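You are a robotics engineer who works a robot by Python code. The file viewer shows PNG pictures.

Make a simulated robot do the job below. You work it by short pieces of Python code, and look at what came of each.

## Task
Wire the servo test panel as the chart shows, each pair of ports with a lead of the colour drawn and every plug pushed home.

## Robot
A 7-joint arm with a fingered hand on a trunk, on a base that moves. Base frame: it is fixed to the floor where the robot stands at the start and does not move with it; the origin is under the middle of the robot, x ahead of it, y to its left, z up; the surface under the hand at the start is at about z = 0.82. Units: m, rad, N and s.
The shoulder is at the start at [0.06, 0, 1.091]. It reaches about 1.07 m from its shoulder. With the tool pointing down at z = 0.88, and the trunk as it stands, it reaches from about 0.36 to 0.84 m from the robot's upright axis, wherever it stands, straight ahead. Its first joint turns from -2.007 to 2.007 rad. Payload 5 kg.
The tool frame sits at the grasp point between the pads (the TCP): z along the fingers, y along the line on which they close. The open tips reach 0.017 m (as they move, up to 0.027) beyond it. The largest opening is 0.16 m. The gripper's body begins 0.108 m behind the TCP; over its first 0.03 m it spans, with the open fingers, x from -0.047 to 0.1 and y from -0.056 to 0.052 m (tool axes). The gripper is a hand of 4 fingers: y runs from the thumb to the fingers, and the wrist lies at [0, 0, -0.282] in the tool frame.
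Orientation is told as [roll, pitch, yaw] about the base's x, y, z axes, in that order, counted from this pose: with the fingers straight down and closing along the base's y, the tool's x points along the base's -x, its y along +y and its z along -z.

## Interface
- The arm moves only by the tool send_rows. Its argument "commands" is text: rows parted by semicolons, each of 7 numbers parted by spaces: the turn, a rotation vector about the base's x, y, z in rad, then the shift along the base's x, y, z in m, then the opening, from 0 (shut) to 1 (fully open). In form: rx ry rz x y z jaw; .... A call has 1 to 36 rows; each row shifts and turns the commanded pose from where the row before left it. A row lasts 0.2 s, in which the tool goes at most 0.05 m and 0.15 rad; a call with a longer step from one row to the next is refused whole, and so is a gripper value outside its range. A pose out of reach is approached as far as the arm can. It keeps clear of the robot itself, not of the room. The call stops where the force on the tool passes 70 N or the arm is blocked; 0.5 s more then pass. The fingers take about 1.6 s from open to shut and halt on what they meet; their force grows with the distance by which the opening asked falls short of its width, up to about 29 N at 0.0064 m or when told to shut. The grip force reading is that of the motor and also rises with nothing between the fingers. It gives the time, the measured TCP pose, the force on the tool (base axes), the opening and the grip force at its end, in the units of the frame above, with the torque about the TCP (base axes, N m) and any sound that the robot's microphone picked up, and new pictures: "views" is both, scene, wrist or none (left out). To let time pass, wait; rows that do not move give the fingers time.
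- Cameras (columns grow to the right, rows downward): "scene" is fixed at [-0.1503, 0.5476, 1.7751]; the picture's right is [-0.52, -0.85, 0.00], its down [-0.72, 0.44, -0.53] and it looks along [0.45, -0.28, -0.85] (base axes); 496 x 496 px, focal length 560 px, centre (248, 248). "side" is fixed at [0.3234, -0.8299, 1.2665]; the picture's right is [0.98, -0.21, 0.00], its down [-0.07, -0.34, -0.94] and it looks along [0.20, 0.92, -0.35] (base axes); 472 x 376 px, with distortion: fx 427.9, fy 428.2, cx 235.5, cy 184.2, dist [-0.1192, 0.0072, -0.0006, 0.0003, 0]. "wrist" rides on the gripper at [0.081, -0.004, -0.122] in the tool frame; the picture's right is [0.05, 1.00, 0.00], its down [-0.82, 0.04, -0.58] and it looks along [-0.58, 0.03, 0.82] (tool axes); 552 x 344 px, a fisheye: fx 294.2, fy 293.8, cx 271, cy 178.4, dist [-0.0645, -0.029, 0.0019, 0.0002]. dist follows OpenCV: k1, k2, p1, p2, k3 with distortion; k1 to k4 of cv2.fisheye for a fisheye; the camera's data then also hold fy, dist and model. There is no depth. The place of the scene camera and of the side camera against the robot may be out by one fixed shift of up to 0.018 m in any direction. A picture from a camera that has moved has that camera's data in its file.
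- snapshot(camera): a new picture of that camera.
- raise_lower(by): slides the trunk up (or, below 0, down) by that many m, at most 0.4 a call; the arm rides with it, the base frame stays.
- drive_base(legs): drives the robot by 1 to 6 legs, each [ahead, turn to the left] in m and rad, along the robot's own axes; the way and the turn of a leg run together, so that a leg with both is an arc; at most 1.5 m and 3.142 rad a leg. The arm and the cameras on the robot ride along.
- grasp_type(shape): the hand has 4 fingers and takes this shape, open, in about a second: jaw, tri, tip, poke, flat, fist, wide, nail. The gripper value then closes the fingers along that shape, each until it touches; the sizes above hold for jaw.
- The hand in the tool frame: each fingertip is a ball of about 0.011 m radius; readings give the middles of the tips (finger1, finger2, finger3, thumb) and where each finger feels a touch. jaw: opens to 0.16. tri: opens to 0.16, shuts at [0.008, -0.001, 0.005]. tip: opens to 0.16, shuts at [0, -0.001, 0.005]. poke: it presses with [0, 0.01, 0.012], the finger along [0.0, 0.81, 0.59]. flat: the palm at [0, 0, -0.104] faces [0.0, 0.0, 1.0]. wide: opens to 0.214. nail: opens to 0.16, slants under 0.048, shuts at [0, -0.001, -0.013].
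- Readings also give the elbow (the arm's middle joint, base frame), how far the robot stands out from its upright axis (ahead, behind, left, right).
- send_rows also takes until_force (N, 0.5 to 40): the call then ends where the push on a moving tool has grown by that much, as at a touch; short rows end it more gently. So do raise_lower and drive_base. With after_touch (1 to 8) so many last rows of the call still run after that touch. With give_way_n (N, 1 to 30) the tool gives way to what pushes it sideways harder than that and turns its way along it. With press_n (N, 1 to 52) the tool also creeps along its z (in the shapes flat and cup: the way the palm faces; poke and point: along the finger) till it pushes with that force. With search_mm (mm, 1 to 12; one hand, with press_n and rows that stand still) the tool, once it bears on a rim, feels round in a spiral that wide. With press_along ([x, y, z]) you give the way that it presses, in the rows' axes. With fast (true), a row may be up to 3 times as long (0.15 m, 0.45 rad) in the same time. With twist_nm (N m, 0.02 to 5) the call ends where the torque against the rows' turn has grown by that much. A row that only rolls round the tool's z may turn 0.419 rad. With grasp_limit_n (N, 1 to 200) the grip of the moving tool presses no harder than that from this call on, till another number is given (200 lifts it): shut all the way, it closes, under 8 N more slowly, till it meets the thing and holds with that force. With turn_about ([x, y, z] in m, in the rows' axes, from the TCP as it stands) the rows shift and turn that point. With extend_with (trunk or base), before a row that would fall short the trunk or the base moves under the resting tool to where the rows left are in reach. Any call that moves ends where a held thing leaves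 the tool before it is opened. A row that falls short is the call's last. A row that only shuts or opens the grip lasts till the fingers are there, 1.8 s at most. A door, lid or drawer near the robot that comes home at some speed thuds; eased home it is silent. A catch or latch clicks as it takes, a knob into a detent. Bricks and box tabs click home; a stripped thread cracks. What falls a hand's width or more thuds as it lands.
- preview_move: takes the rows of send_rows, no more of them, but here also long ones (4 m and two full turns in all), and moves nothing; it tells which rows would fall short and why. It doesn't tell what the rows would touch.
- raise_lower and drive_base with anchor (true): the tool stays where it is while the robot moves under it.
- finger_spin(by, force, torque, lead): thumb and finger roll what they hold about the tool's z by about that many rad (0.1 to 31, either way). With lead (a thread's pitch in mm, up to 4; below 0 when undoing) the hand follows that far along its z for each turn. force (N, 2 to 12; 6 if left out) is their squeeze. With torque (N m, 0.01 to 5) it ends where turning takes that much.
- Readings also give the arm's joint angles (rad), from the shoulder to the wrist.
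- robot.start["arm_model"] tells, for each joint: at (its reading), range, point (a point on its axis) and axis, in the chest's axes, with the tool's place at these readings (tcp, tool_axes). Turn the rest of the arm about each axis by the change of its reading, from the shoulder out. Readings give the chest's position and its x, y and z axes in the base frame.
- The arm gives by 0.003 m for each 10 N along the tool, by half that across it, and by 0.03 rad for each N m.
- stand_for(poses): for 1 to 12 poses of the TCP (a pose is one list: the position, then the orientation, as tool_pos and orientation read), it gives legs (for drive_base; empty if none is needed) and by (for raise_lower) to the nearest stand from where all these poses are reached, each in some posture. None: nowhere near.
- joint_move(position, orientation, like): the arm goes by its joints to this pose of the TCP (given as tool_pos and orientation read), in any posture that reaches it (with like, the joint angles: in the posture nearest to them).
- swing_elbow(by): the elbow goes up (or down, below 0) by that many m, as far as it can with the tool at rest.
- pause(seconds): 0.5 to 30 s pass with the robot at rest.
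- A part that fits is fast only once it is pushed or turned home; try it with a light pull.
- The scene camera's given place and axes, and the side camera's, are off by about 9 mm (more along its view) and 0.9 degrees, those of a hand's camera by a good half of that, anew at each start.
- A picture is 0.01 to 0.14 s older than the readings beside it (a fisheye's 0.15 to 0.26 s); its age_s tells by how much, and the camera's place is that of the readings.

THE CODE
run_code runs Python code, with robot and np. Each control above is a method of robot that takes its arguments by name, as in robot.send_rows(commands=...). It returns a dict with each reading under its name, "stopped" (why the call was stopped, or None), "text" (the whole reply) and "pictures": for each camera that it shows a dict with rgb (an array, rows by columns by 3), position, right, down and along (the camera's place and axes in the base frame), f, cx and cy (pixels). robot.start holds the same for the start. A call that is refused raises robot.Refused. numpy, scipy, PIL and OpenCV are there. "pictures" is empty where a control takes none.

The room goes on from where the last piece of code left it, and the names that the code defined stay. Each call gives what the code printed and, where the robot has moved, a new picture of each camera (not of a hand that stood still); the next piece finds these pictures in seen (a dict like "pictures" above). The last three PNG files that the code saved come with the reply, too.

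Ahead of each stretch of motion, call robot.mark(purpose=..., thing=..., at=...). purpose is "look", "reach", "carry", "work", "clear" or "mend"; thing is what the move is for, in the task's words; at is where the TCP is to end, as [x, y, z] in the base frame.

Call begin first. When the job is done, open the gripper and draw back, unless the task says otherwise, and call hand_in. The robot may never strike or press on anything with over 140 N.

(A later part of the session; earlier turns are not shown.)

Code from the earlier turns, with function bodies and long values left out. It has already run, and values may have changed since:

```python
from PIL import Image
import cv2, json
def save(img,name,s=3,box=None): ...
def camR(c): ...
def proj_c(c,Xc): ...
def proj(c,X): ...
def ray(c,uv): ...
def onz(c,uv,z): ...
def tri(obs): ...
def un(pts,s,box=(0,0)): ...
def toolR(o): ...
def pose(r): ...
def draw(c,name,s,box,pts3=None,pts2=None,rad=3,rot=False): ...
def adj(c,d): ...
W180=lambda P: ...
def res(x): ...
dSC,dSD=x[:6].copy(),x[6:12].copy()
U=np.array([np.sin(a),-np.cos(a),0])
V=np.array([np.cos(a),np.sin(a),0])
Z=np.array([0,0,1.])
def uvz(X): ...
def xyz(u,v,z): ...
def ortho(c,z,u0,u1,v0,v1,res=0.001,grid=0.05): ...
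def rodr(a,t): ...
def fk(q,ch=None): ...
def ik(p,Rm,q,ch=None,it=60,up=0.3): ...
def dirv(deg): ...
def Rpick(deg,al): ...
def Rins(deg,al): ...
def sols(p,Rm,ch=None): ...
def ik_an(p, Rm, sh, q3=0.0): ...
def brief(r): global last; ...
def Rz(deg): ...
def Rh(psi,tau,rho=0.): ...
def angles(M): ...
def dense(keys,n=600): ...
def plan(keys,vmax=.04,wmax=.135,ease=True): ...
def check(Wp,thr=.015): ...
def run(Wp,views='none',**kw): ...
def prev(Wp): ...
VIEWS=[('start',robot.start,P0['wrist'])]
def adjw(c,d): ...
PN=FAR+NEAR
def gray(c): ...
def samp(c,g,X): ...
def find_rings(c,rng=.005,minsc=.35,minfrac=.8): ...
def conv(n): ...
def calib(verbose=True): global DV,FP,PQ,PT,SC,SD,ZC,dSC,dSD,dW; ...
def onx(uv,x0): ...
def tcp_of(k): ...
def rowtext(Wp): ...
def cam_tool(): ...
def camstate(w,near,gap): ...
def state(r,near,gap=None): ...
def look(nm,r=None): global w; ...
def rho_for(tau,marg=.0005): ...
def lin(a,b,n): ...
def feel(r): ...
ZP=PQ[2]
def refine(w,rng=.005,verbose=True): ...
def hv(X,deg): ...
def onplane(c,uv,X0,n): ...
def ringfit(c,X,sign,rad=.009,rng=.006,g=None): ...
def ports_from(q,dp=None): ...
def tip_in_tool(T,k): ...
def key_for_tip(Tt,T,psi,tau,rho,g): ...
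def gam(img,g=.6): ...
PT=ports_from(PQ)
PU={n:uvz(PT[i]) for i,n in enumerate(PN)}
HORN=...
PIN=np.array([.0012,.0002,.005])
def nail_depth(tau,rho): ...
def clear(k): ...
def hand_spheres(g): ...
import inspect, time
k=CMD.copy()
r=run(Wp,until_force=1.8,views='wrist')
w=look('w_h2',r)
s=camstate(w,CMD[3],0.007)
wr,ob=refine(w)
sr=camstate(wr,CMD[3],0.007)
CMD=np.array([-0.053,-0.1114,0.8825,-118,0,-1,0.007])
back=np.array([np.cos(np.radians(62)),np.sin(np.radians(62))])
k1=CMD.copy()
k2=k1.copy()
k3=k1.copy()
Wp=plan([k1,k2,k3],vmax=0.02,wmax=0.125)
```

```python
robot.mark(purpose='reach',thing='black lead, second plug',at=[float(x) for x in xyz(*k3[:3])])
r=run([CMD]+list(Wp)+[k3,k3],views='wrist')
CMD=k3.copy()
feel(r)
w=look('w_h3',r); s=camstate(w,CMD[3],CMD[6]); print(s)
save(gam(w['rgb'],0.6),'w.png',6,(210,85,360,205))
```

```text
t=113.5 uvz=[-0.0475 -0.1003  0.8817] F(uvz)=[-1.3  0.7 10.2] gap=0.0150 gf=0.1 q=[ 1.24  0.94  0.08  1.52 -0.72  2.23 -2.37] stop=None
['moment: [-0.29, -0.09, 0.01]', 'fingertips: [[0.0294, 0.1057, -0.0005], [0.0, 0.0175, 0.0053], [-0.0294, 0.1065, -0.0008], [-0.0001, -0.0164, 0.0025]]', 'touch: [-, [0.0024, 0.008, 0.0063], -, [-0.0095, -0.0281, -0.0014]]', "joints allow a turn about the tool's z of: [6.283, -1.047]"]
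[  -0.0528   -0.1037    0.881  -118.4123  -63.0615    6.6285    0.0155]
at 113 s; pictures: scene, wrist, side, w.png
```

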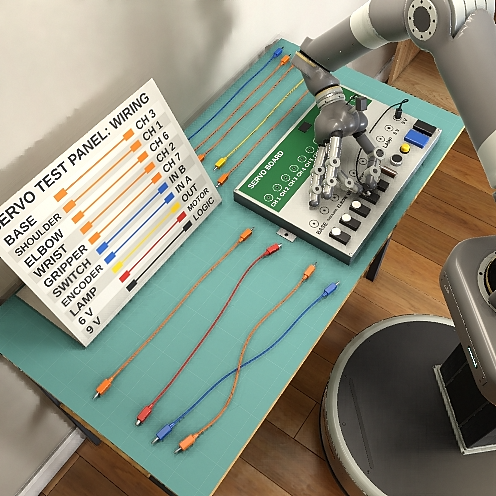

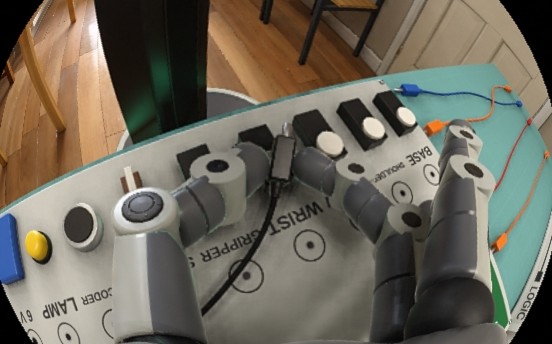

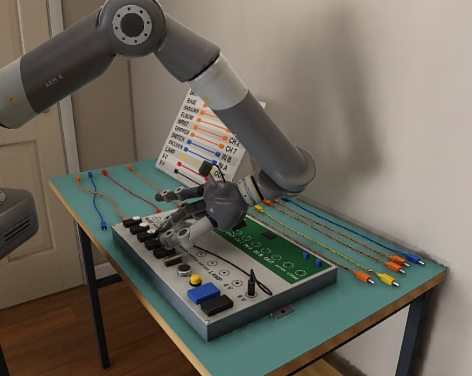

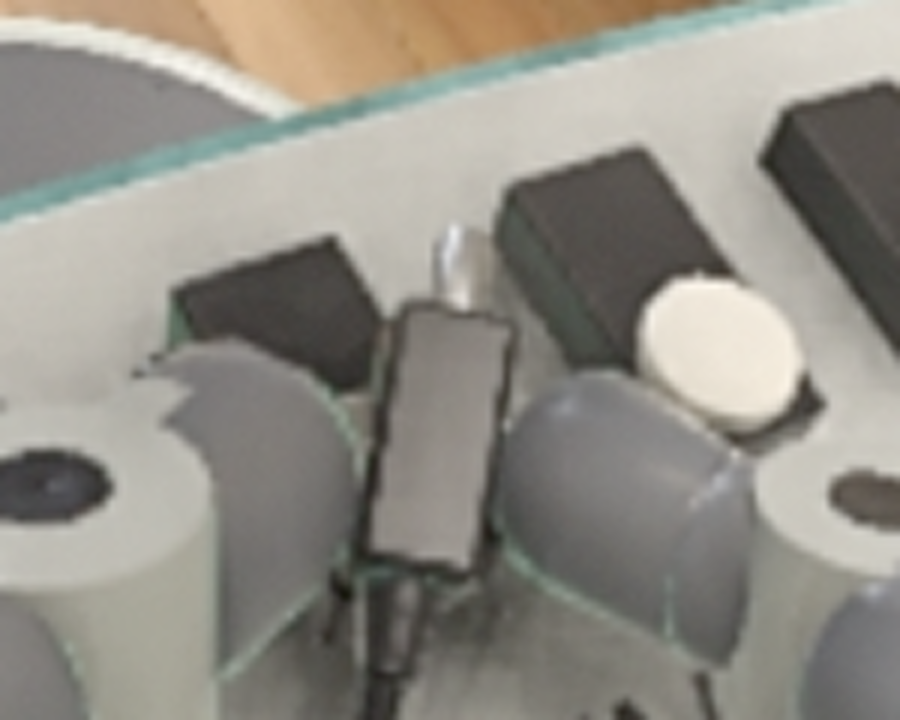

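```python
wr,ob=refine(w); sr=camstate(wr,CMD[3],CMD[6]); print(sr, state(r,CMD[3]))
bx=(210,85)
pts=un([(403,305),(512,320),(472,572),(368,560),(460,226)],6,bx)
for z in [ZP+0.0253]:
    P=[uvz(onz(wr,p,z)) for p in pts]
    print(np.round(P,4))
    print(np.linalg.norm(P[0]-P[1]),np.linalg.norm(P[1]-P[2]),np.linalg.norm(P[2]-P[3]))
    print(np.round([tip_in_tool(xyz(*p),sr) for p in P],4))
```

```text
rings ['BASE', 'SHOULDER', 'WRIST', 'GRIPPER'] d [ 1.  -1.6  0.6 -0.5 -0.4 -0. ] rms 0.10
[  -0.0509   -0.1034    0.8816 -118.41    -63.0347    6.5997    0.0155] [  -0.0502   -0.1046    0.8805 -118.3403  -63.0427    6.7121    0.015 ]
[[[-0.059  -0.1207  0.8818]]

 [[-0.0682 -0.1154  0.8818]]

 [[-0.0513 -0.0931  0.8818]]

 [[-0.0433 -0.0977  0.8818]]

 [[-0.069  -0.1273  0.8818]]]
0.010641219673656336 0.028006711530413987 0.00923114411797347
Traceback (most recent call last):
  File "code69", line 8, in <module>
    print(np.round([tip_in_tool(xyz(*p),sr) for p in P],4))
                                ~~~^^^^
TypeError: xyz() missing 2 required positional arguments: 'v' and 'z'
at 113 s; pictures: none, as the robot has not moved
```

```python
def d_cyl(p,c,r,top):
    dh=np.hypot(p[...,0]-c[0],p[...,1]-c[1])-r; dz=p[...,2]-top
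    return np.where((dh>0)&(dz>0),np.hypot(dh,dz),np.maximum(dh,dz))
def d_box(p,u0,u1,v0,v1,top):
    dx=np.maximum(u0-p[...,0],p[...,0]-u1); dy=np.maximum(v0-p[...,1],p[...,1]-v1); dz=p[...,2]-top
    q=np.stack([dx,dy,dz],-1)
    return np.linalg.norm(np.maximum(q,0),axis=-1)+np.minimum(q.max(-1),0)
def d_servos(p):
    d=p[...,2]-ZP
    for h_ in HORN:
        d=np.minimum(d,d_cyl(p,h_,0.009,ZP+0.0133)); d=np.minimum(d,d_box(p,h_[0]-0.01,h_[0]+0.01,-0.138,-0.098,ZP+0.010))
    return d
MU=np.array([U,V,Z])
def tool2uvz(k,pts):
    R_=Rh(*k[3:6]); return np.asarray(k[:3])+ (MU@R_@(np.asarray(pts)-PIN).T).T
def parts(g=0.012,sp=(0.1065,-0.0008)):
    t=np.linspace(0,0.03,11)[:,None]
    th=np.array([0,-0.0112-g/2,0.003])+t*np.array([0,-0.8,-0.6])
    fi=np.array([0,0.0095+g/2,0.005])+t*np.array([0,0.81,-0.59])
    nail=np.array([[-0.0085,-0.025,0.019],[0.0085,-0.025,0.019]])
    return {'th':(th,0.0108),'fi':(fi,0.0105),'nail':(nail,0.0),'sp':(np.array([[-0.0294,sp[0],sp[1]]]),0.011)}
def clr(k,g=None):
    out={}
    for n_,(p_,r_) in parts(k[6] if g is None else g).items():
        d=d_servos(tool2uvz(k,p_))-r_; out[n_]=(round(float(d.min())*1000,1),int(d.argmin()))
    return out
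print(Rh(-118,-63,7)); print(MU)
print('now',clr(sr,0.012), clr(state(r,CMD[3]),0.012))
for psi in [-118,-108,-100,-92]:
  for uv in [(-0.0505,-0.1025),(-0.0495,-0.1005),(-0.0515,-0.1005)]:
    for z,tau,rho in [(0.0215,-63,8),(0.0205,-60,8)]:
        print(psi,uv,z,tau,rho,clr([uv[0],uv[1],ZP+z,psi,tau,rho,0.012]))
```

```text
[[-0.4616  0.0852 -0.883 ]
 [-0.0692  0.9889  0.1316]
 [ 0.8844  0.1219 -0.4506]]
[[ 0.3919 -0.92    0.    ]
 [ 0.92    0.3919  0.    ]
 [ 0.      0.      1.    ]]
now {'th': (1.1, 4), 'fi': (4.9, 0), 'nail': (7.4, 0), 'sp': (1.9, 0)} {'th': (-0.2, 3), 'fi': (3.2, 0), 'nail': (6.2, 0), 'sp': (1.0, 0)}
-118 (-0.0505, -0.1025) 0.0215 -63 8 {'th': (-3.2, 4), 'fi': (2.5, 0), 'nail': (3.1, 0), 'sp': (0.9, 0)}
-118 (-0.0505, -0.1025) 0.0205 -60 8 {'th': (-3.8, 4), 'fi': (1.5, 0), 'nail': (1.7, 0), 'sp': (0.9, 0)}
-118 (-0.0495, -0.1005) 0.0215 -63 8 {'th': (-3.3, 4), 'fi': (3.1, 0), 'nail': (3.1, 0), 'sp': (0.9, 0)}
-118 (-0.0495, -0.1005) 0.0205 -60 8 {'th': (-3.8, 4), 'fi': (2.2, 0), 'nail': (1.7, 0), 'sp': (0.9, 0)}
-118 (-0.0515, -0.1005) 0.0215 -63 8 {'th': (-2.9, 4), 'fi': (3.1, 0), 'nail': (3.1, 0), 'sp': (0.9, 0)}
-118 (-0.0515, -0.1005) 0.0205 -60 8 {'th': (-3.4, 4), 'fi': (2.2, 0), 'nail': (1.7, 0), 'sp': (0.9, 0)}
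-108 (-0.0505, -0.1025) 0.0215 -63 8 {'th': (-2.8, 4), 'fi': (1.8, 0), 'nail': (3.1, 0), 'sp': (0.9, 0)}
-108 (-0.0505, -0.1025) 0.0205 -60 8 {'th': (-3.4, 4), 'fi': (1.1, 0), 'nail': (1.7, 0), 'sp': (0.9, 0)}
-108 (-0.0495, -0.1005) 0.0215 -63 8 {'th': (-2.5, 4), 'fi': (2.4, 0), 'nail': (3.1, 0), 'sp': (0.9, 0)}
-108 (-0.0495, -0.1005) 0.0205 -60 8 {'th': (-3.1, 4), 'fi': (1.4, 0), 'nail': (1.7, 0), 'sp': (0.9, 0)}
-108 (-0.0515, -0.1005) 0.0215 -63 8 {'th': (-2.1, 5), 'fi': (2.5, 0), 'nail': (3.1, 0), 'sp': (0.9, 0)}
-108 (-0.0515, -0.1005) 0.0205 -60 8 {'th': (-2.6, 5), 'fi': (1.6, 0), 'nail': (1.7, 0), 'sp': (0.9, 0)}
-100 (-0.0505, -0.1025) 0.0215 -63 8 {'th': (-1.3, 4), 'fi': (1.1, 0), 'nail': (3.1, 0), 'sp': (0.9, 0)}
-100 (-0.0505, -0.1025) 0.0205 -60 8 {'th': (-1.8, 4), 'fi': (0.4, 0), 'nail': (1.7, 0), 'sp': (0.9, 0)}
-100 (-0.0495, -0.1005) 0.0215 -63 8 {'th': (-0.6, 4), 'fi': (1.6, 0), 'nail': (3.1, 0), 'sp': (0.9, 0)}
-100 (-0.0495, -0.1005) 0.0205 -60 8 {'th': (-1.2, 4), 'fi': (0.9, 0), 'nail': (1.7, 0), 'sp': (0.9, 0)}
-100 (-0.0515, -0.1005) 0.0215 -63 8 {'th': (-0.0, 3), 'fi': (2.3, 0), 'nail': (3.1, 0), 'sp': (0.9, 0)}
-100 (-0.0515, -0.1005) 0.0205 -60 8 {'th': (-0.6, 3), 'fi': (1.4, 0), 'nail': (1.7, 0), 'sp': (0.9, 0)}
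-92 (-0.0505, -0.1025) 0.0215 -63 8 {'th': (0.0, 3), 'fi': (0.4, 0), 'nail': (3.1, 0), 'sp': (0.9, 0)}
-92 (-0.0505, -0.1025) 0.0205 -60 8 {'th': (-0.6, 3), 'fi': (-0.3, 0), 'nail': (1.7, 0), 'sp': (0.9, 0)}
-92 (-0.0495, -0.1005) 0.0215 -63 8 {'th': (0.2, 2), 'fi': (0.8, 0), 'nail': (3.1, 0), 'sp': (0.9, 0)}
-92 (-0.0495, -0.1005) 0.0205 -60 8 {'th': (-0.5, 2), 'fi': (-0.0, 0), 'nail': (1.7, 0), 'sp': (0.9, 0)}
-92 (-0.0515, -0.1005) 0.0215 -63 8 {'th': (0.8, 3), 'fi': (1.7, 0), 'nail': (3.1, 0), 'sp': (0.9, 0)}
-92 (-0.0515, -0.1005) 0.0205 -60 8 {'th': (0.2, 3), 'fi': (0.9, 0), 'nail': (1.7, 0), 'sp': (0.9, 0)}
at 113 s; pictures: none, as the robot has not moved
```

```python
k1=np.array([-0.0503,-0.103,ZP+0.0232,-110,-63,7.3,0.0155])
k2=np.array([-0.051,-0.1008,ZP+0.0225,-100,-63,7.8,0.0155])
k3=np.array([-0.051,-0.1008,ZP+0.0208,-98,-63,8.0,0.0155])
Wp=plan([CMD,k1,k2,k3],vmax=0.01,wmax=0.09)
print(len(Wp))
robot.mark(purpose='reach',thing='black lead, second plug',at=[float(x) for x in xyz(*k3[:3])])
r=run(list(Wp)+[k3,k3],views='wrist')
CMD=k3.copy()
feel(r)
w=look('w_h4',r); wr,ob=refine(w); s=camstate(wr,CMD[3],CMD[6]); print(s,state(r,CMD[3]))
save(gam(w['rgb'],0.6),'w.png',6,(210,85,360,205))
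```

```text
7
t=115.2 uvz=[-0.0513 -0.0959  0.8798] F(uvz)=[-1.8 -0.2  5. ] gap=0.0151 gf=0.0 q=[ 1.13  0.96  0.13  1.49 -0.95  2.27 -2.52] stop=None
['moment: [-0.11, -0.01, -0.04]', 'fingertips: [[0.0294, 0.1057, -0.0005], [-0.0004, 0.017, 0.0045], [-0.0294, 0.1065, -0.0008], [0.0, -0.0192, 0.0044]]', 'touch: [-, [0.0033, 0.0083, 0.0066], -, [-0.007, -0.0269, 0.0043]]', "joints allow a turn about the tool's z of: [6.283, -0.698]"]
rings ['ELBOW', 'WRIST', 'GRIPPER', 'ENCODER', 'LAMP'] d [ 0.6 -0.6 -0.3 -0.1 -0.3 -0.9] rms 0.03
[ -0.0512  -0.099    0.8805 -98.4759 -62.9408   7.7134   0.0155] [ -0.0524  -0.1007   0.8786 -98.3855 -62.995    7.7166   0.0151]
at 115 s; pictures: scene, wrist, side, w.png
```

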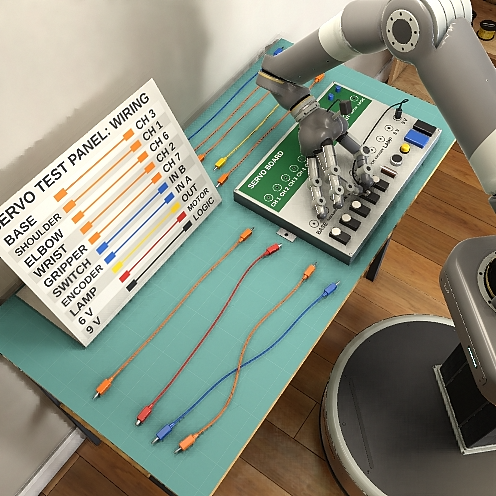

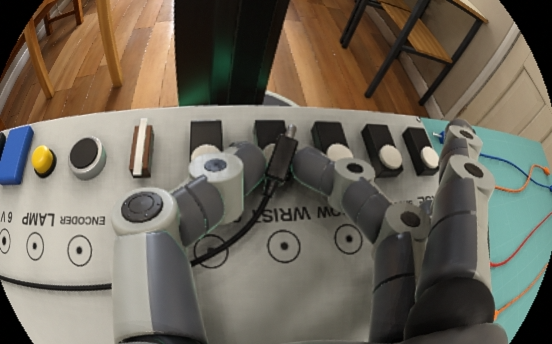

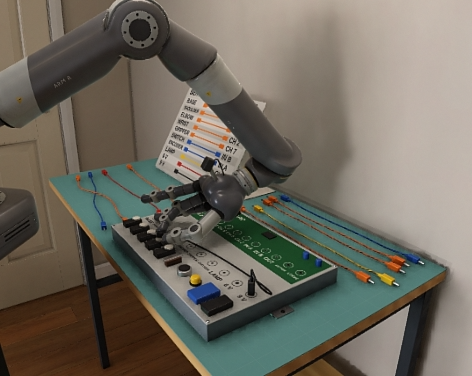

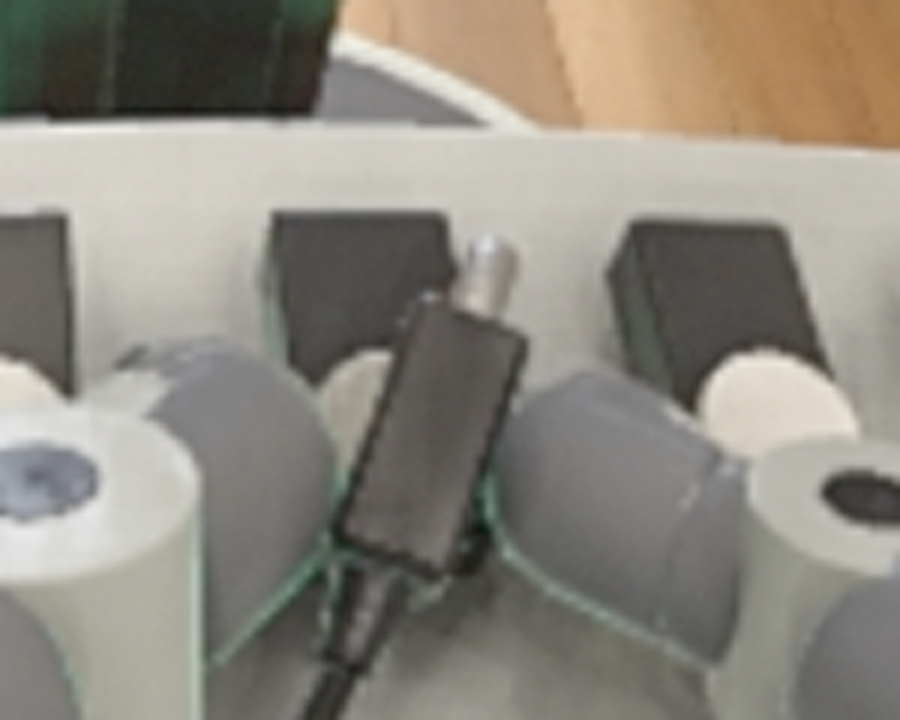

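```python
k=CMD.copy(); k[6]=0.006
robot.mark(purpose='reach',thing='black lead, second plug',at=[float(x) for x in xyz(*k[:3])])
r=run([CMD,k,k,k],views='wrist',grasp_limit_n=8)
CMD=k.copy()
feel(r)
w=look('w_h5',r); wr,ob=refine(w); s=camstate(wr,CMD[3],CMD[6]); print(s,state(r,CMD[3]))
save(gam(w['rgb'],0.6),'w.png',6,(210,85,360,205))
```

```text
t=116.5 uvz=[-0.0501 -0.0957  0.88  ] F(uvz)=[0.  0.3 0.7] gap=0.0116 gf=7.8 q=[ 1.13  0.96  0.13  1.49 -0.95  2.27 -2.52] stop=None
['moment: [0.08, 0.02, 0.01]', 'fingertips: [[0.03, 0.1055, -0.0006], [0.0001, 0.0148, 0.0052], [-0.0304, 0.0995, 0.0029], [0.0004, -0.0159, 0.0034]]', 'touch: [-, [0.0009, 0.0069, 0.0069], [-0.0393, 0.0971, 0.0059], [-0.0017, -0.0049, 0.0028]]', "joints allow a turn about the tool's z of: [6.283, -0.698]"]
rings ['ELBOW', 'WRIST', 'GRIPPER', 'ENCODER', 'LAMP'] d [ 0.2 -0.2 -0.  -5.1 -1.  -1.2] rms 0.18
[ -0.0507  -0.0992   0.8792 -98.3703 -62.9405   7.7974   0.006 ] [ -0.0512  -0.1006   0.8788 -98.2744 -62.9953   7.9395   0.0116]
at 117 s; pictures: scene, wrist, side, w.png
```

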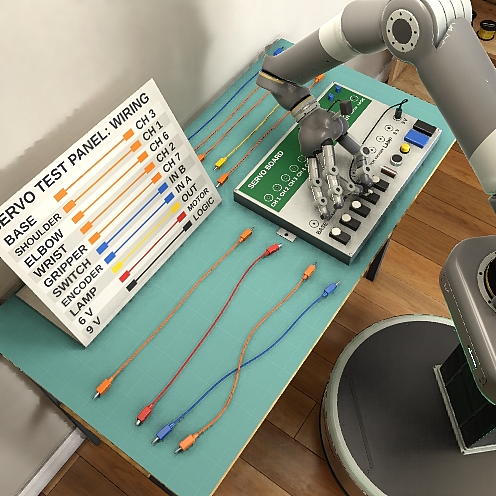

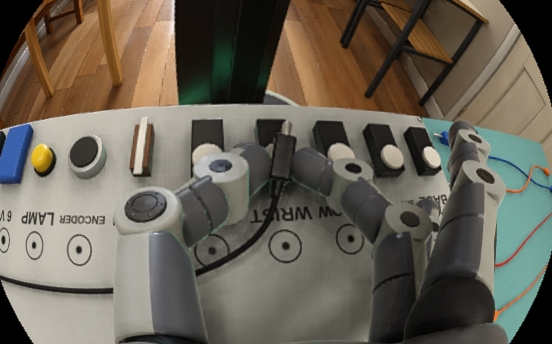

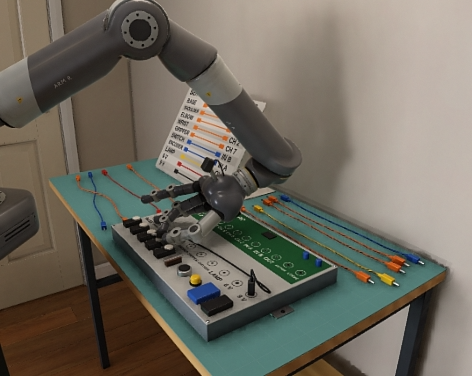

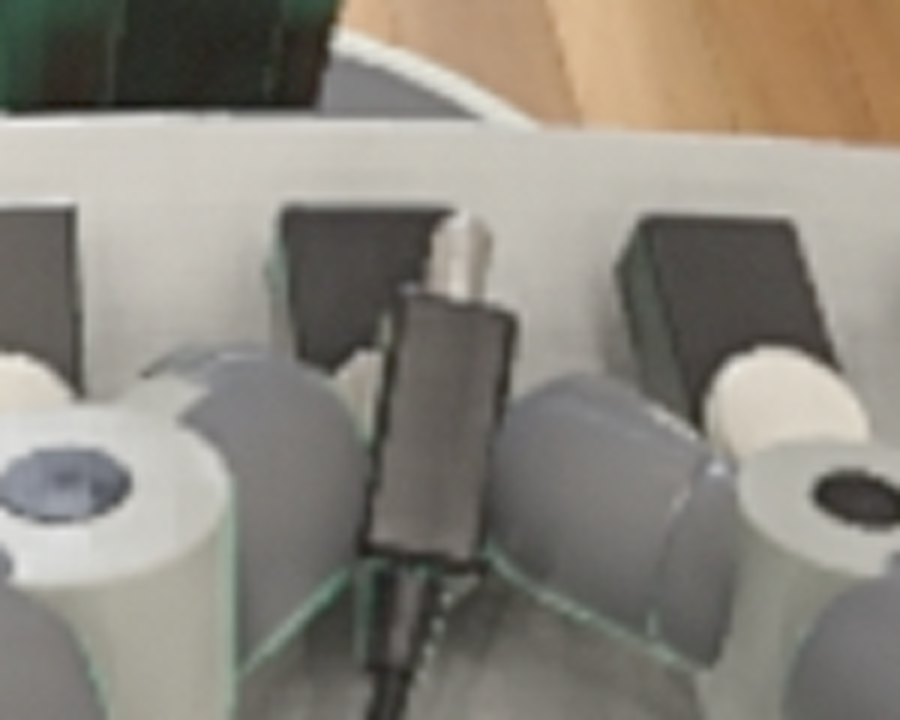

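```python
L=PU['LOGIC']; print(L)
g=0.003
ks=[CMD,
 np.array([-0.051,-0.100,ZP+0.045,-98,-62,8,g]),
 np.array([0.0,-0.07,ZP+0.14,-118,-42,6,g]),
 np.array([0.20,-0.02,ZP+0.235,-160,2,2,g]),
 np.array([0.295,0.025,ZP+0.19,-178,24,0,g]),
 np.array([0.25,0.052,ZP+0.095,-180,27,0,g]),
 np.array([L[0],L[1],ZP+0.048,-180,27,0,g])]
Wp=plan(ks,vmax=0.04,wmax=0.135)
print(len(Wp)); check(Wp,0.012)
print(robot.preview_move(commands=rowtext(Wp))['text'] if False else '')
import dis
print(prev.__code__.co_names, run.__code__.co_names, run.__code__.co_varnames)
```

```text
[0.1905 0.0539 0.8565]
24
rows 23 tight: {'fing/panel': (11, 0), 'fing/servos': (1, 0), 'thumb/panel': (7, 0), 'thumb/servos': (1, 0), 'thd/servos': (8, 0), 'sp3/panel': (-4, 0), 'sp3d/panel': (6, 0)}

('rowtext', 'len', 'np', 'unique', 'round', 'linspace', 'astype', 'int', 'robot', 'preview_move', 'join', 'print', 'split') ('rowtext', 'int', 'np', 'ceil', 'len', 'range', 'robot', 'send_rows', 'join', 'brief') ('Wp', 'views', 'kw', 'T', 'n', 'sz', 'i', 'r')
at 117 s; pictures: none, as the robot has not moved
```

```python
def okprev(Wp):
    t=prev(Wp)
    return 'every row is in reach' in str(t)
def mark(p,thing,k):
    x=tcp_of(k); x=x[0] if isinstance(x,tuple) else x
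    robot.mark(purpose=p,thing=thing,at=[round(float(a),4) for a in x])
if okprev(Wp):
    mark('carry','black lead, second plug',ks[-1])
    r=run(list(Wp)+[ks[-1]]*2,views='wrist',grasp_limit_n=18)
    CMD=ks[-1].copy()
    feel(r)
    w=look('w_h6',r); wr,ob=refine(w); s=camstate(wr,CMD[3],CMD[6]); print(s,state(r,CMD[3]))
    save(gam(w['rgb'],0.7),'w.png',6,(210,85,360,205))
```

```text
every row is in reach
t=121.7 uvz=[0.1891 0.0537 0.9108] F(uvz)=[ 0.1 -0.1  0.1] gap=0.0101 gf=18.0 q=[ 0.91  0.58 -0.36  1.76 -0.57  0.76 -0.36] stop=None
['moment: [0.0, 0.01, 0.01]', 'fingertips: [[0.0304, 0.0943, 0.0035], [0.0006, 0.0142, 0.005], [-0.03, 0.0935, 0.005], [0.0001, -0.0141, 0.0023]]', 'touch: [-, [0.0003, 0.0067, 0.0049], -, [-0.0002, -0.0045, 0.0037]]', "joints allow a turn about the tool's z of: [4.887, -2.967]"]
rings ['MOTOR', 'LOGIC', '6V', '9V'] d [-1.  -0.6 -0.  -3.3  1.   1.8] rms 0.18
[   0.1905    0.0546    0.9059 -180.1522   26.9525   -0.2187    0.003 ] [   0.1903    0.0539    0.9058 -180.2776   26.7572   -0.1023    0.0101]
at 122 s; pictures: scene, wrist, side, w.png
```

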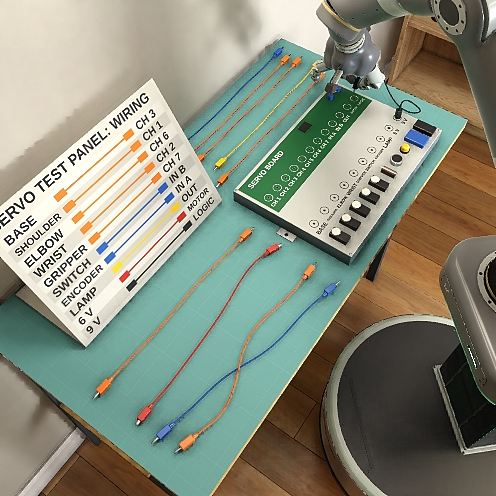

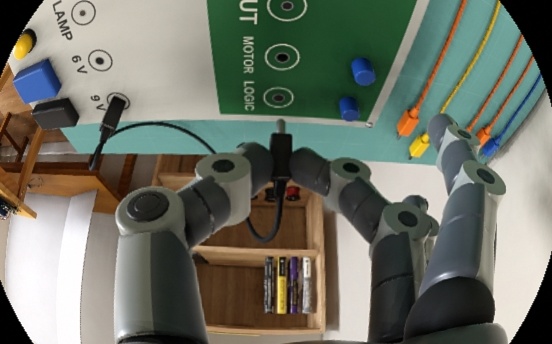

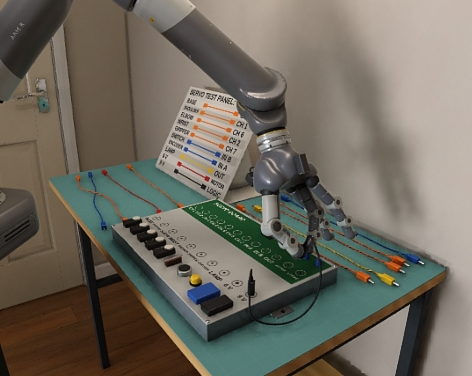

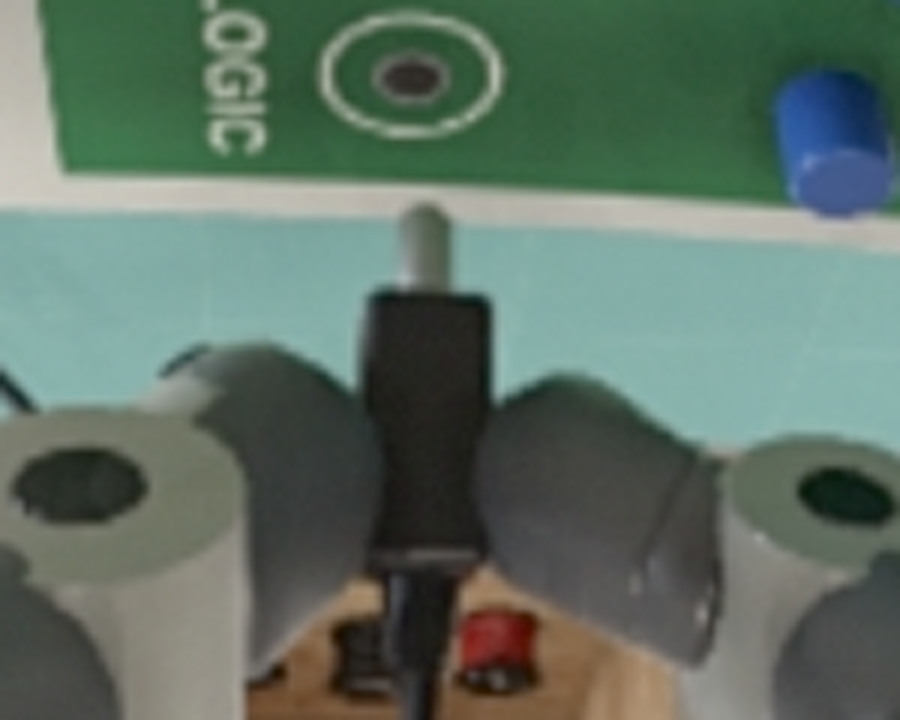

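```python
sdp=adj(seen['side'],dSD); scp=adj(seen['scene'],dSC)
save(gam(seen['side']['rgb'],0.6),'sd.png',10,(270,215,350,295))
print(proj(sdp,xyz(*s[:3])), proj(sdp,xyz(s[0],s[1],s[2]-0.03)), proj(sdp,xyz(*L)))
tp=un([(427,203)],6,(210,85))[0]; fr=un([(430,295)],6,(210,85))[0]; re=un([(428,550)],6,(210,85))[0]
print(tp)
for du in [-0.004,-0.002,0,0.002,0.004]:
    X=onplane(wr,tp,xyz(s[0]+du,0,0),U) if True else None
    print(du, uvz(X), )
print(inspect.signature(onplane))
```

```text
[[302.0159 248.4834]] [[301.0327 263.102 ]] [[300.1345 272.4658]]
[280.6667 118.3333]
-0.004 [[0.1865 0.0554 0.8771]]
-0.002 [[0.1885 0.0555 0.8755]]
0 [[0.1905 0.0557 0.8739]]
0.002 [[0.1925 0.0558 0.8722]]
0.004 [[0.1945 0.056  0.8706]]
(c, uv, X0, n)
at 122 s; pictures: sd.png
```

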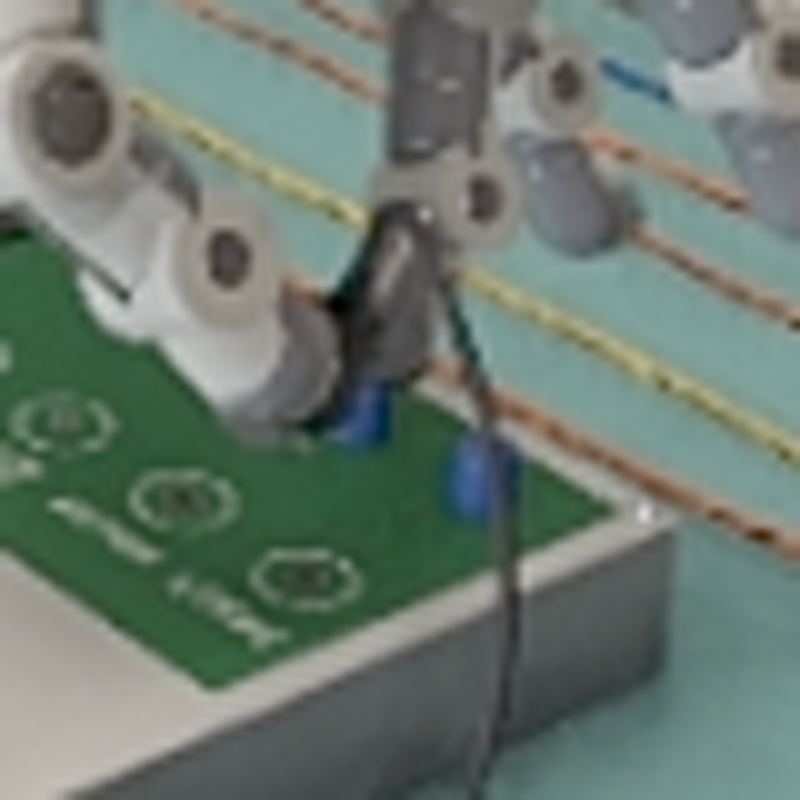

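```python
def avg(cam,n=6):
    ims=[robot.snapshot(camera=cam)['pictures'][cam] for i in range(n)]
    c=dict(ims[-1]); c['rgb']=np.clip(np.mean([i['rgb'].astype(float) for i in ims],0),0,255).astype(np.uint8); return c
sd_=avg('side'); sdp=adj(sd_,dSD)
def overlay(c,name,box,sc_,pts,g=0.6):
    im=gam(c['rgb'],g); im=cv2.resize(np.ascontiguousarray(im[box[1]:box[3],box[0]:box[2]]),None,fx=sc_,fy=sc_,interpolation=cv2.INTER_CUBIC)
    for P_ in pts:
        q=proj(c,P_)[0]; x_=int((q[0]-box[0]+.5)*sc_); y_=int((q[1]-box[1]+.5)*sc_)
        cv2.drawMarker(im,(x_,y_),(255,0,255),cv2.MARKER_CROSS,12,1)
    Image.fromarray(im).save(name)
pp_=tool2uvz(s,[[0.0006,0.0142,0.005],[0.0001,-0.0141,0.0023],[0.0304,0.0943,0.0035],[-0.03,0.0935,0.005]])
overlay(sdp,'sd.png',(270,205,360,295),10,[xyz(*p_) for p_ in pp_]+[xyz(*s[:3]),xyz(s[0],s[1],s[2]-0.03),xyz(*L)])
sc_=avg('scene'); scp=adj(sc_,dSC)
overlay(scp,'sc.png',(300,40,390,130),10,[xyz(*p_) for p_ in pp_]+[xyz(*s[:3]),xyz(s[0],s[1],s[2]-0.03),xyz(*L)])
```

```text
at 122 s; pictures: sd.png, sc.png
```

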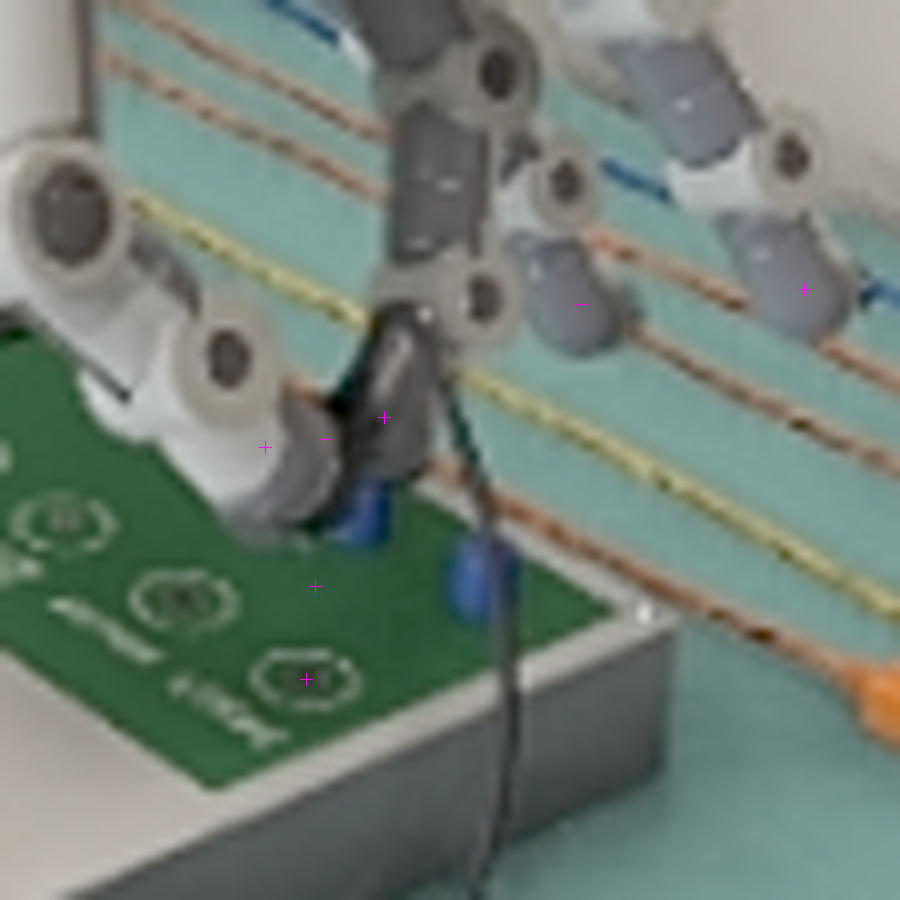

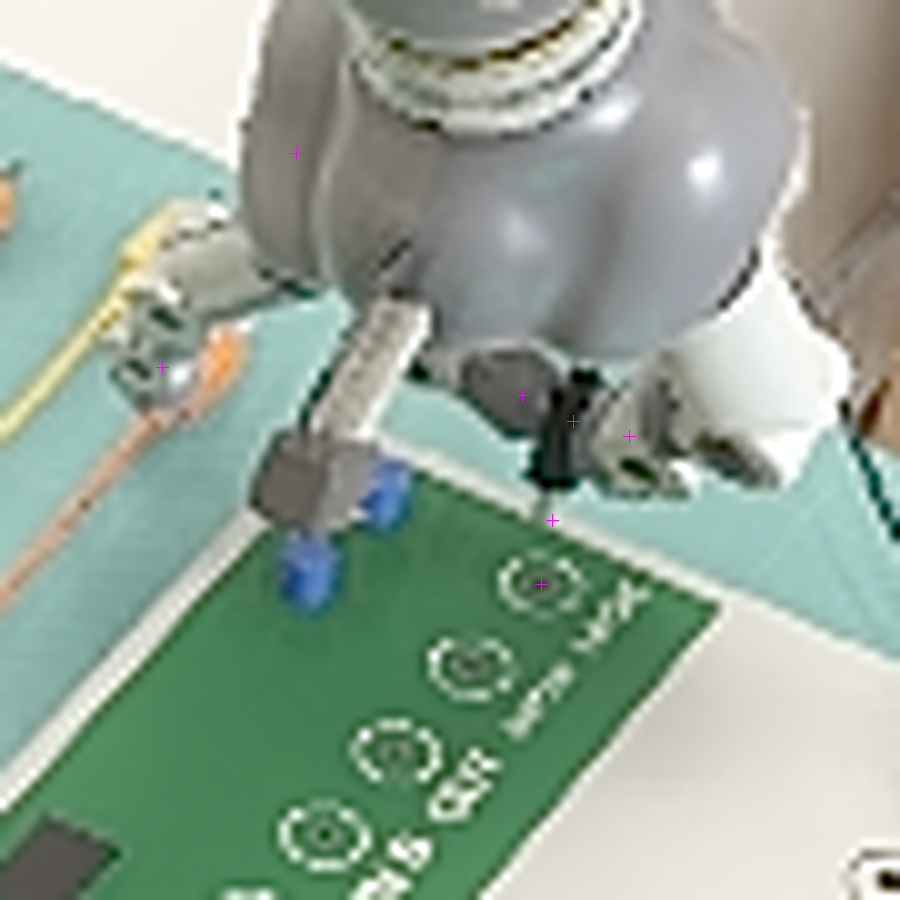

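```python
print(type(VIEWS), len(VIEWS))
print([ (v_[0] if isinstance(v_,(tuple,list)) else (v_.get('name') if isinstance(v_,dict) else v_)) for v_ in VIEWS] if not isinstance(VIEWS,dict) else list(VIEWS))
print(type(VIEWS[-1]), VIEWS[-1].keys() if isinstance(VIEWS[-1],dict) else [type(x) for x in VIEWS[-1]])
ts=un([(540,517)],10,(300,40))[0]; td=un([(298,548)],10,(270,205))[0]
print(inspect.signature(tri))
X=tri([(wr,tp),(scp,ts)]); print(X if not isinstance(X,tuple) else (uvz(X[0]),X[1]))
X=tri([(wr,tp),(sdp,td)]); print(X if not isinstance(X,tuple) else (uvz(X[0]),X[1]))
```

```text
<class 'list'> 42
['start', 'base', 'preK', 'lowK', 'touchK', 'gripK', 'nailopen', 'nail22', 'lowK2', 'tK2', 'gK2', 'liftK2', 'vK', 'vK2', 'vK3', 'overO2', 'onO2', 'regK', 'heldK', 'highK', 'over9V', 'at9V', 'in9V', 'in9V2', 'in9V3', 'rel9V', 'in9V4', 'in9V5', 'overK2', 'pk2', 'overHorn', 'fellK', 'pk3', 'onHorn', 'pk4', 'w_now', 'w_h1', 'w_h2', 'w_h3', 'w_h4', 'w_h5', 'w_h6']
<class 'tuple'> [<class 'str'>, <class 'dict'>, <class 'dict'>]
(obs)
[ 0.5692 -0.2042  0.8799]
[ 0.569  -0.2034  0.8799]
at 122 s; pictures: none, as the robot has not moved
```

```python
X1=tri([(wr,tp),(scp,ts),(sdp,td)]); print(uvz(X1), s[:3], uvz(X1)-s[:3], tip_in_tool(X1,s) , tip_in_tool(uvz(X1),s))
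VD={v_[0]:v_ for v_ in VIEWS}
print(VD['over9V'][1].keys(), list(VD['over9V'][2].keys())[:8])
ims=[]
for n_ in ['heldK','over9V','w_h5','w_h6']:
    c=VD[n_][1]; im=gam(c['rgb'],0.55)[105:205,250:315]
    ims.append(cv2.resize(np.ascontiguousarray(im),None,fx=5,fy=5,interpolation=cv2.INTER_CUBIC))
Image.fromarray(np.hstack(ims)).save('cmp.png')
```

```text
[0.1842 0.0555 0.8803] [0.1905 0.0546 0.9059] [-0.0063  0.0009 -0.0256] [0.0173 0.001  0.02  ] [ 0.3643 -0.2524 -0.1554]
dict_keys(['stopped', 'text', 'time_s', 'tool_pos', 'orientation', 'contact_force', 'mean force', 'moment', 'finger_gap', 'grasp_force', 'shape', 'fingertips', 'touch', 'joint angles', 'elbow', "joints allow a turn about the tool's z of", 'trunk travel left (down, up)', 'robot x, y, heading', 'stands out', 'chest position', 'chest axes', 'pictures']) ['position', 'right', 'down', 'along', 'f', 'cx', 'cy', 'fy']
Traceback (most recent call last):
  File "code78", line 6, in <module>
    c=VD[n_][1]; im=gam(c['rgb'],0.55)[105:205,250:315]
                        ~^^^^^^^
KeyError: 'rgb'
at 122 s; pictures: none, as the robot has not moved
```

```python
ims=[]
for n_ in ['heldK','over9V','w_h5','w_h6']:
    c=VD[n_][2]; im=gam(c['rgb'],0.5)[105:205,255:310]
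    ims.append(cv2.resize(np.ascontiguousarray(im),None,fx=6,fy=6,interpolation=cv2.INTER_CUBIC))
Image.fromarray(np.hstack(ims)).save('cmp.png')
```

```text
at 122 s; pictures: cmp.png
```

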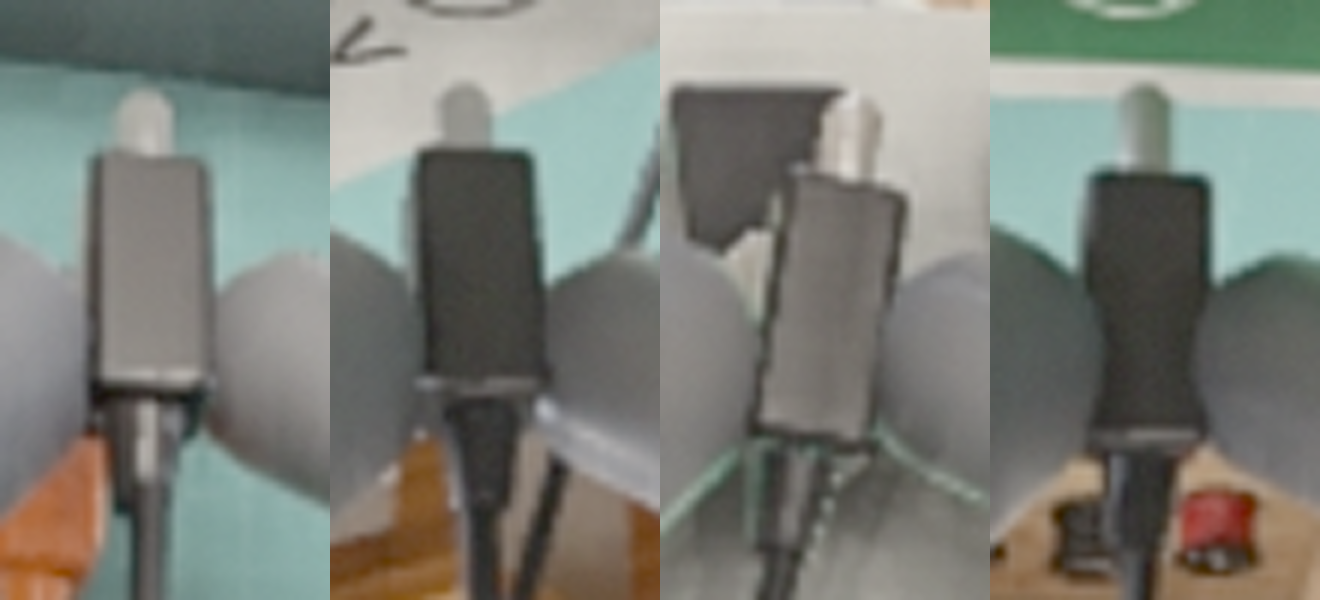

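```python
Xr=uvz(onplane(wr,re,xyz(s[0]+0.0,0,0),U))[0]; Xf=uvz(onplane(wr,fr,xyz(s[0]-0.009,0,0),U))[0]; print(Xr,Xf,uvz(X1))
T=tip_in_tool(X1,s); print(T)
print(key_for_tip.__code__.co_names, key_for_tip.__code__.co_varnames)
kk=key_for_tip(T,PT[PN.index('LOGIC')]+0.003*Z,-187,44,2,0.003); print(kk, kk[2]-ZP)
kh=kk.copy(); kh[2]-=0.0135
check([kk,kh],0.012); print(nail_depth(44,2))
```

```text
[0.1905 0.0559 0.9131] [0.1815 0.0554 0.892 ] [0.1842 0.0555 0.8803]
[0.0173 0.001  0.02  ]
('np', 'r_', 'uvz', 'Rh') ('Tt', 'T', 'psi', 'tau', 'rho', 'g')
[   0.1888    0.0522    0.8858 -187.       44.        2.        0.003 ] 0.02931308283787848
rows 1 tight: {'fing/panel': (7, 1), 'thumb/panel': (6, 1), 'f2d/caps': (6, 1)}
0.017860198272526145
at 122 s; pictures: none, as the robot has not moved
```

```python
kk=key_for_tip(T,PT[PN.index('LOGIC')]+0.0035*Z,-187,44,0.5,0.003)
km=kk.copy(); km[2]+=0.008; km[3]=-186; km[4]=42
Wp=plan([CMD,km,kk],vmax=0.012,wmax=0.1); print(len(Wp))
mark('carry','black lead, second plug',kk)
r=run(list(Wp)+[kk]*2,views='wrist')
CMD=kk.copy(); feel(r)
w=look('w_h7',r); wr,ob=refine(w); s=camstate(wr,CMD[3],CMD[6]); print(s,state(r,CMD[3]))
Hh=PT[PN.index('LOGIC')]
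overlay(wr,'w.png',(240,85,320,185),9,[Hh,Hh+0.0035*Z,Hh+0.0135*Z],0.7)
sdp=adj(avg('side',4),dSD); overlay(sdp,'sd.png',(275,235,335,295),12,[Hh,Hh+0.0035*Z,Hh+0.035*Z],0.5)
scp=adj(avg('scene',4),dSC); overlay(scp,'sc.png',(325,65,385,125),12,[Hh,Hh+0.0035*Z,Hh+0.035*Z],0.7)
```

```text
7
t=123.4 uvz=[0.1844 0.0519 0.8924] F(uvz)=[ 1.1  0.7 -1.2] gap=0.0101 gf=17.8 q=[ 0.57  0.76 -0.63  1.81 -0.79  0.73  0.14] stop=None
['moment: [0.0, 0.0, 0.04]', 'fingertips: [[0.0304, 0.0943, 0.0035], [0.0006, 0.0142, 0.005], [-0.03, 0.0935, 0.005], [0.0001, -0.0141, 0.0023]]', 'touch: [-, [0.0004, 0.007, 0.0047], -, [-0.0005, -0.0048, 0.0039]]', "joints allow a turn about the tool's z of: [4.363, -3.316]"]
rings ['OUT', 'MOTOR', 'LOGIC', 'LAMP', '6V'] d [-1.  -0.1  0.5  1.1  0.3  1.1] rms 0.11
[   0.1883    0.0536    0.8881 -187.0538   44.0933    0.57      0.003 ] [   0.187     0.0518    0.888  -187.0026   44.006     0.577     0.0101]
at 123 s; pictures: scene, wrist, side, w.png, sd.png, sc.png
```

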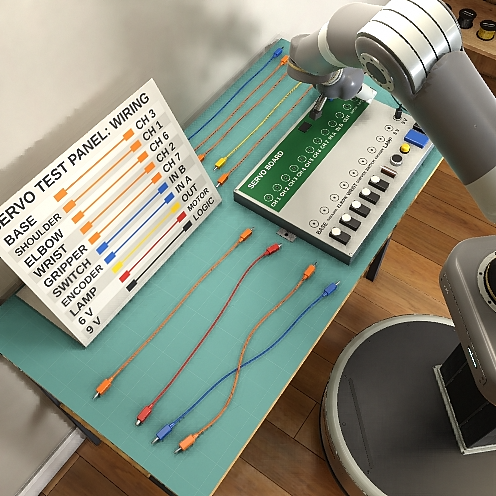

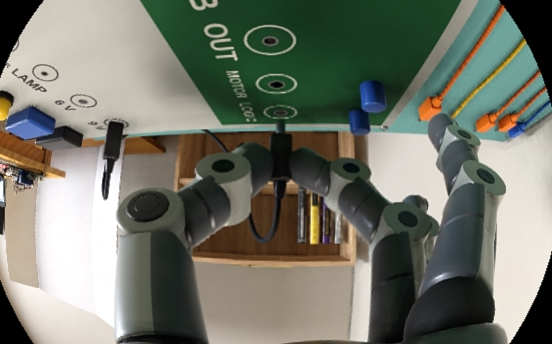

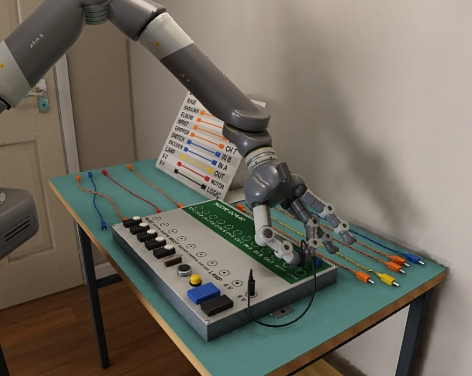

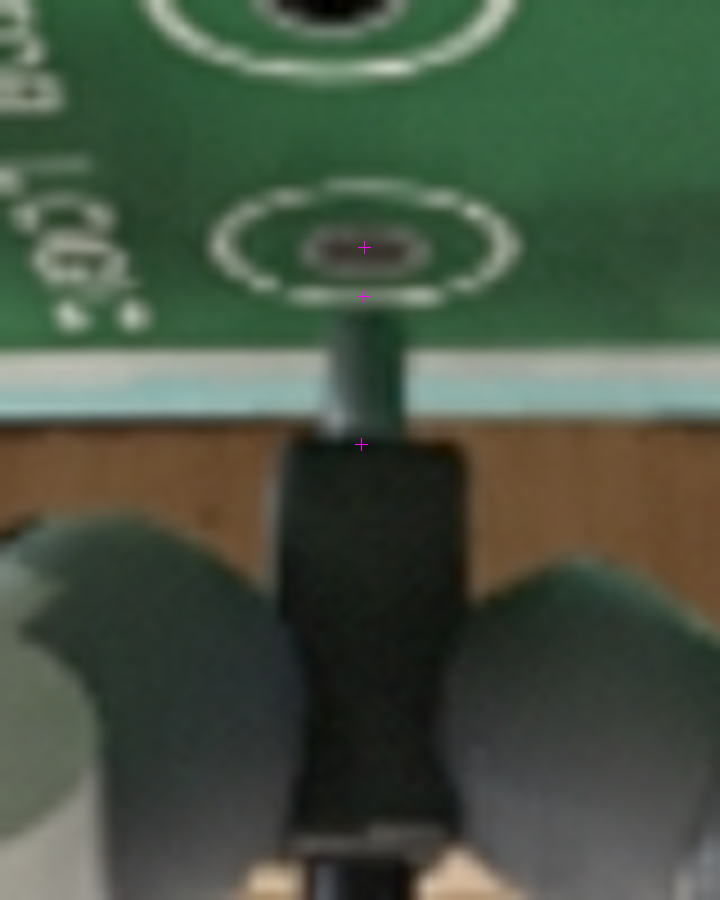

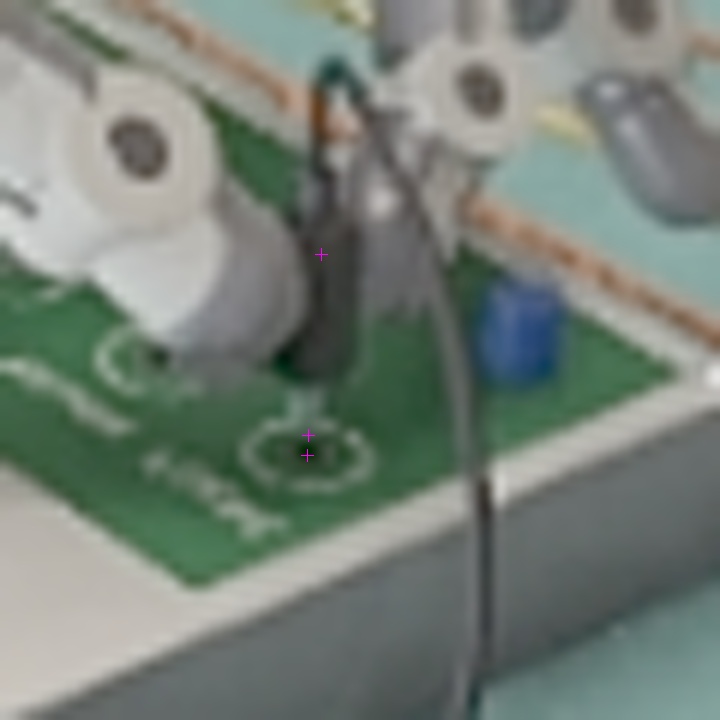

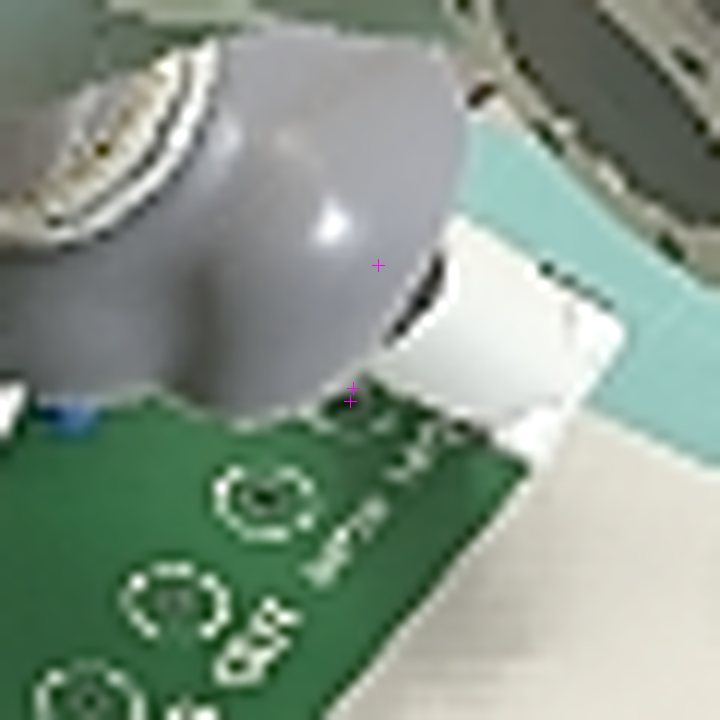

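```python
k1=CMD.copy(); k1[0]+=0.0010; k1[1]-=0.0005; k1[2]-=0.002
k2=k1.copy(); k2[2]-=0.010
mark('work','black lead, second plug into LOGIC',k2)
r=run([CMD]+list(lin(k1,k2,8)),until_force=5,views='wrist')
feel(r); print([l for l in r['text'].split('\n') if 'heard' in l])
w=look('w_h8'); wr,ob=refine(w); s=camstate(wr,CMD[3],CMD[6]); print(s,state(r,CMD[3]))
overlay(wr,'w.png',(240,85,320,185),7,[Hh],0.7)
```

```text
t=125.9 uvz=[0.1858 0.0529 0.8822] F(uvz)=[0.2 0.9 0.4] gap=0.0106 gf=18.1 q=[ 0.57  0.78 -0.63  1.8  -0.78  0.71  0.16] stop=stopped in row 9: the force on the tool changed by as much as was asked; the commanded pose now lies on the row's line, as far along as the tool got
['moment: [-0.01, -0.03, 0.01]', 'fingertips: [[0.0304, 0.0943, 0.0035], [0.0006, 0.0142, 0.005], [-0.03, 0.0935, 0.005], [0.0001, -0.0141, 0.0023]]', 'touch: [-, [-0.0008, 0.0067, 0.0049], -, [0.0004, -0.0046, 0.0045]]', "joints allow a turn about the tool's z of: [4.363, -3.316]"]
[]
rings ['OUT', 'MOTOR', 'LOGIC', 'LAMP', '6V'] d [-0.6 -0.2 -0.4 -0.9 -1.4  2.5] rms 0.14
[   0.1887    0.0532    0.8789 -186.9532   44.144     0.596     0.003 ] [   0.1884    0.0528    0.8778 -187.1172   44.006     0.577     0.0106]
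at 126 s; pictures: scene, wrist, side, w.png
```

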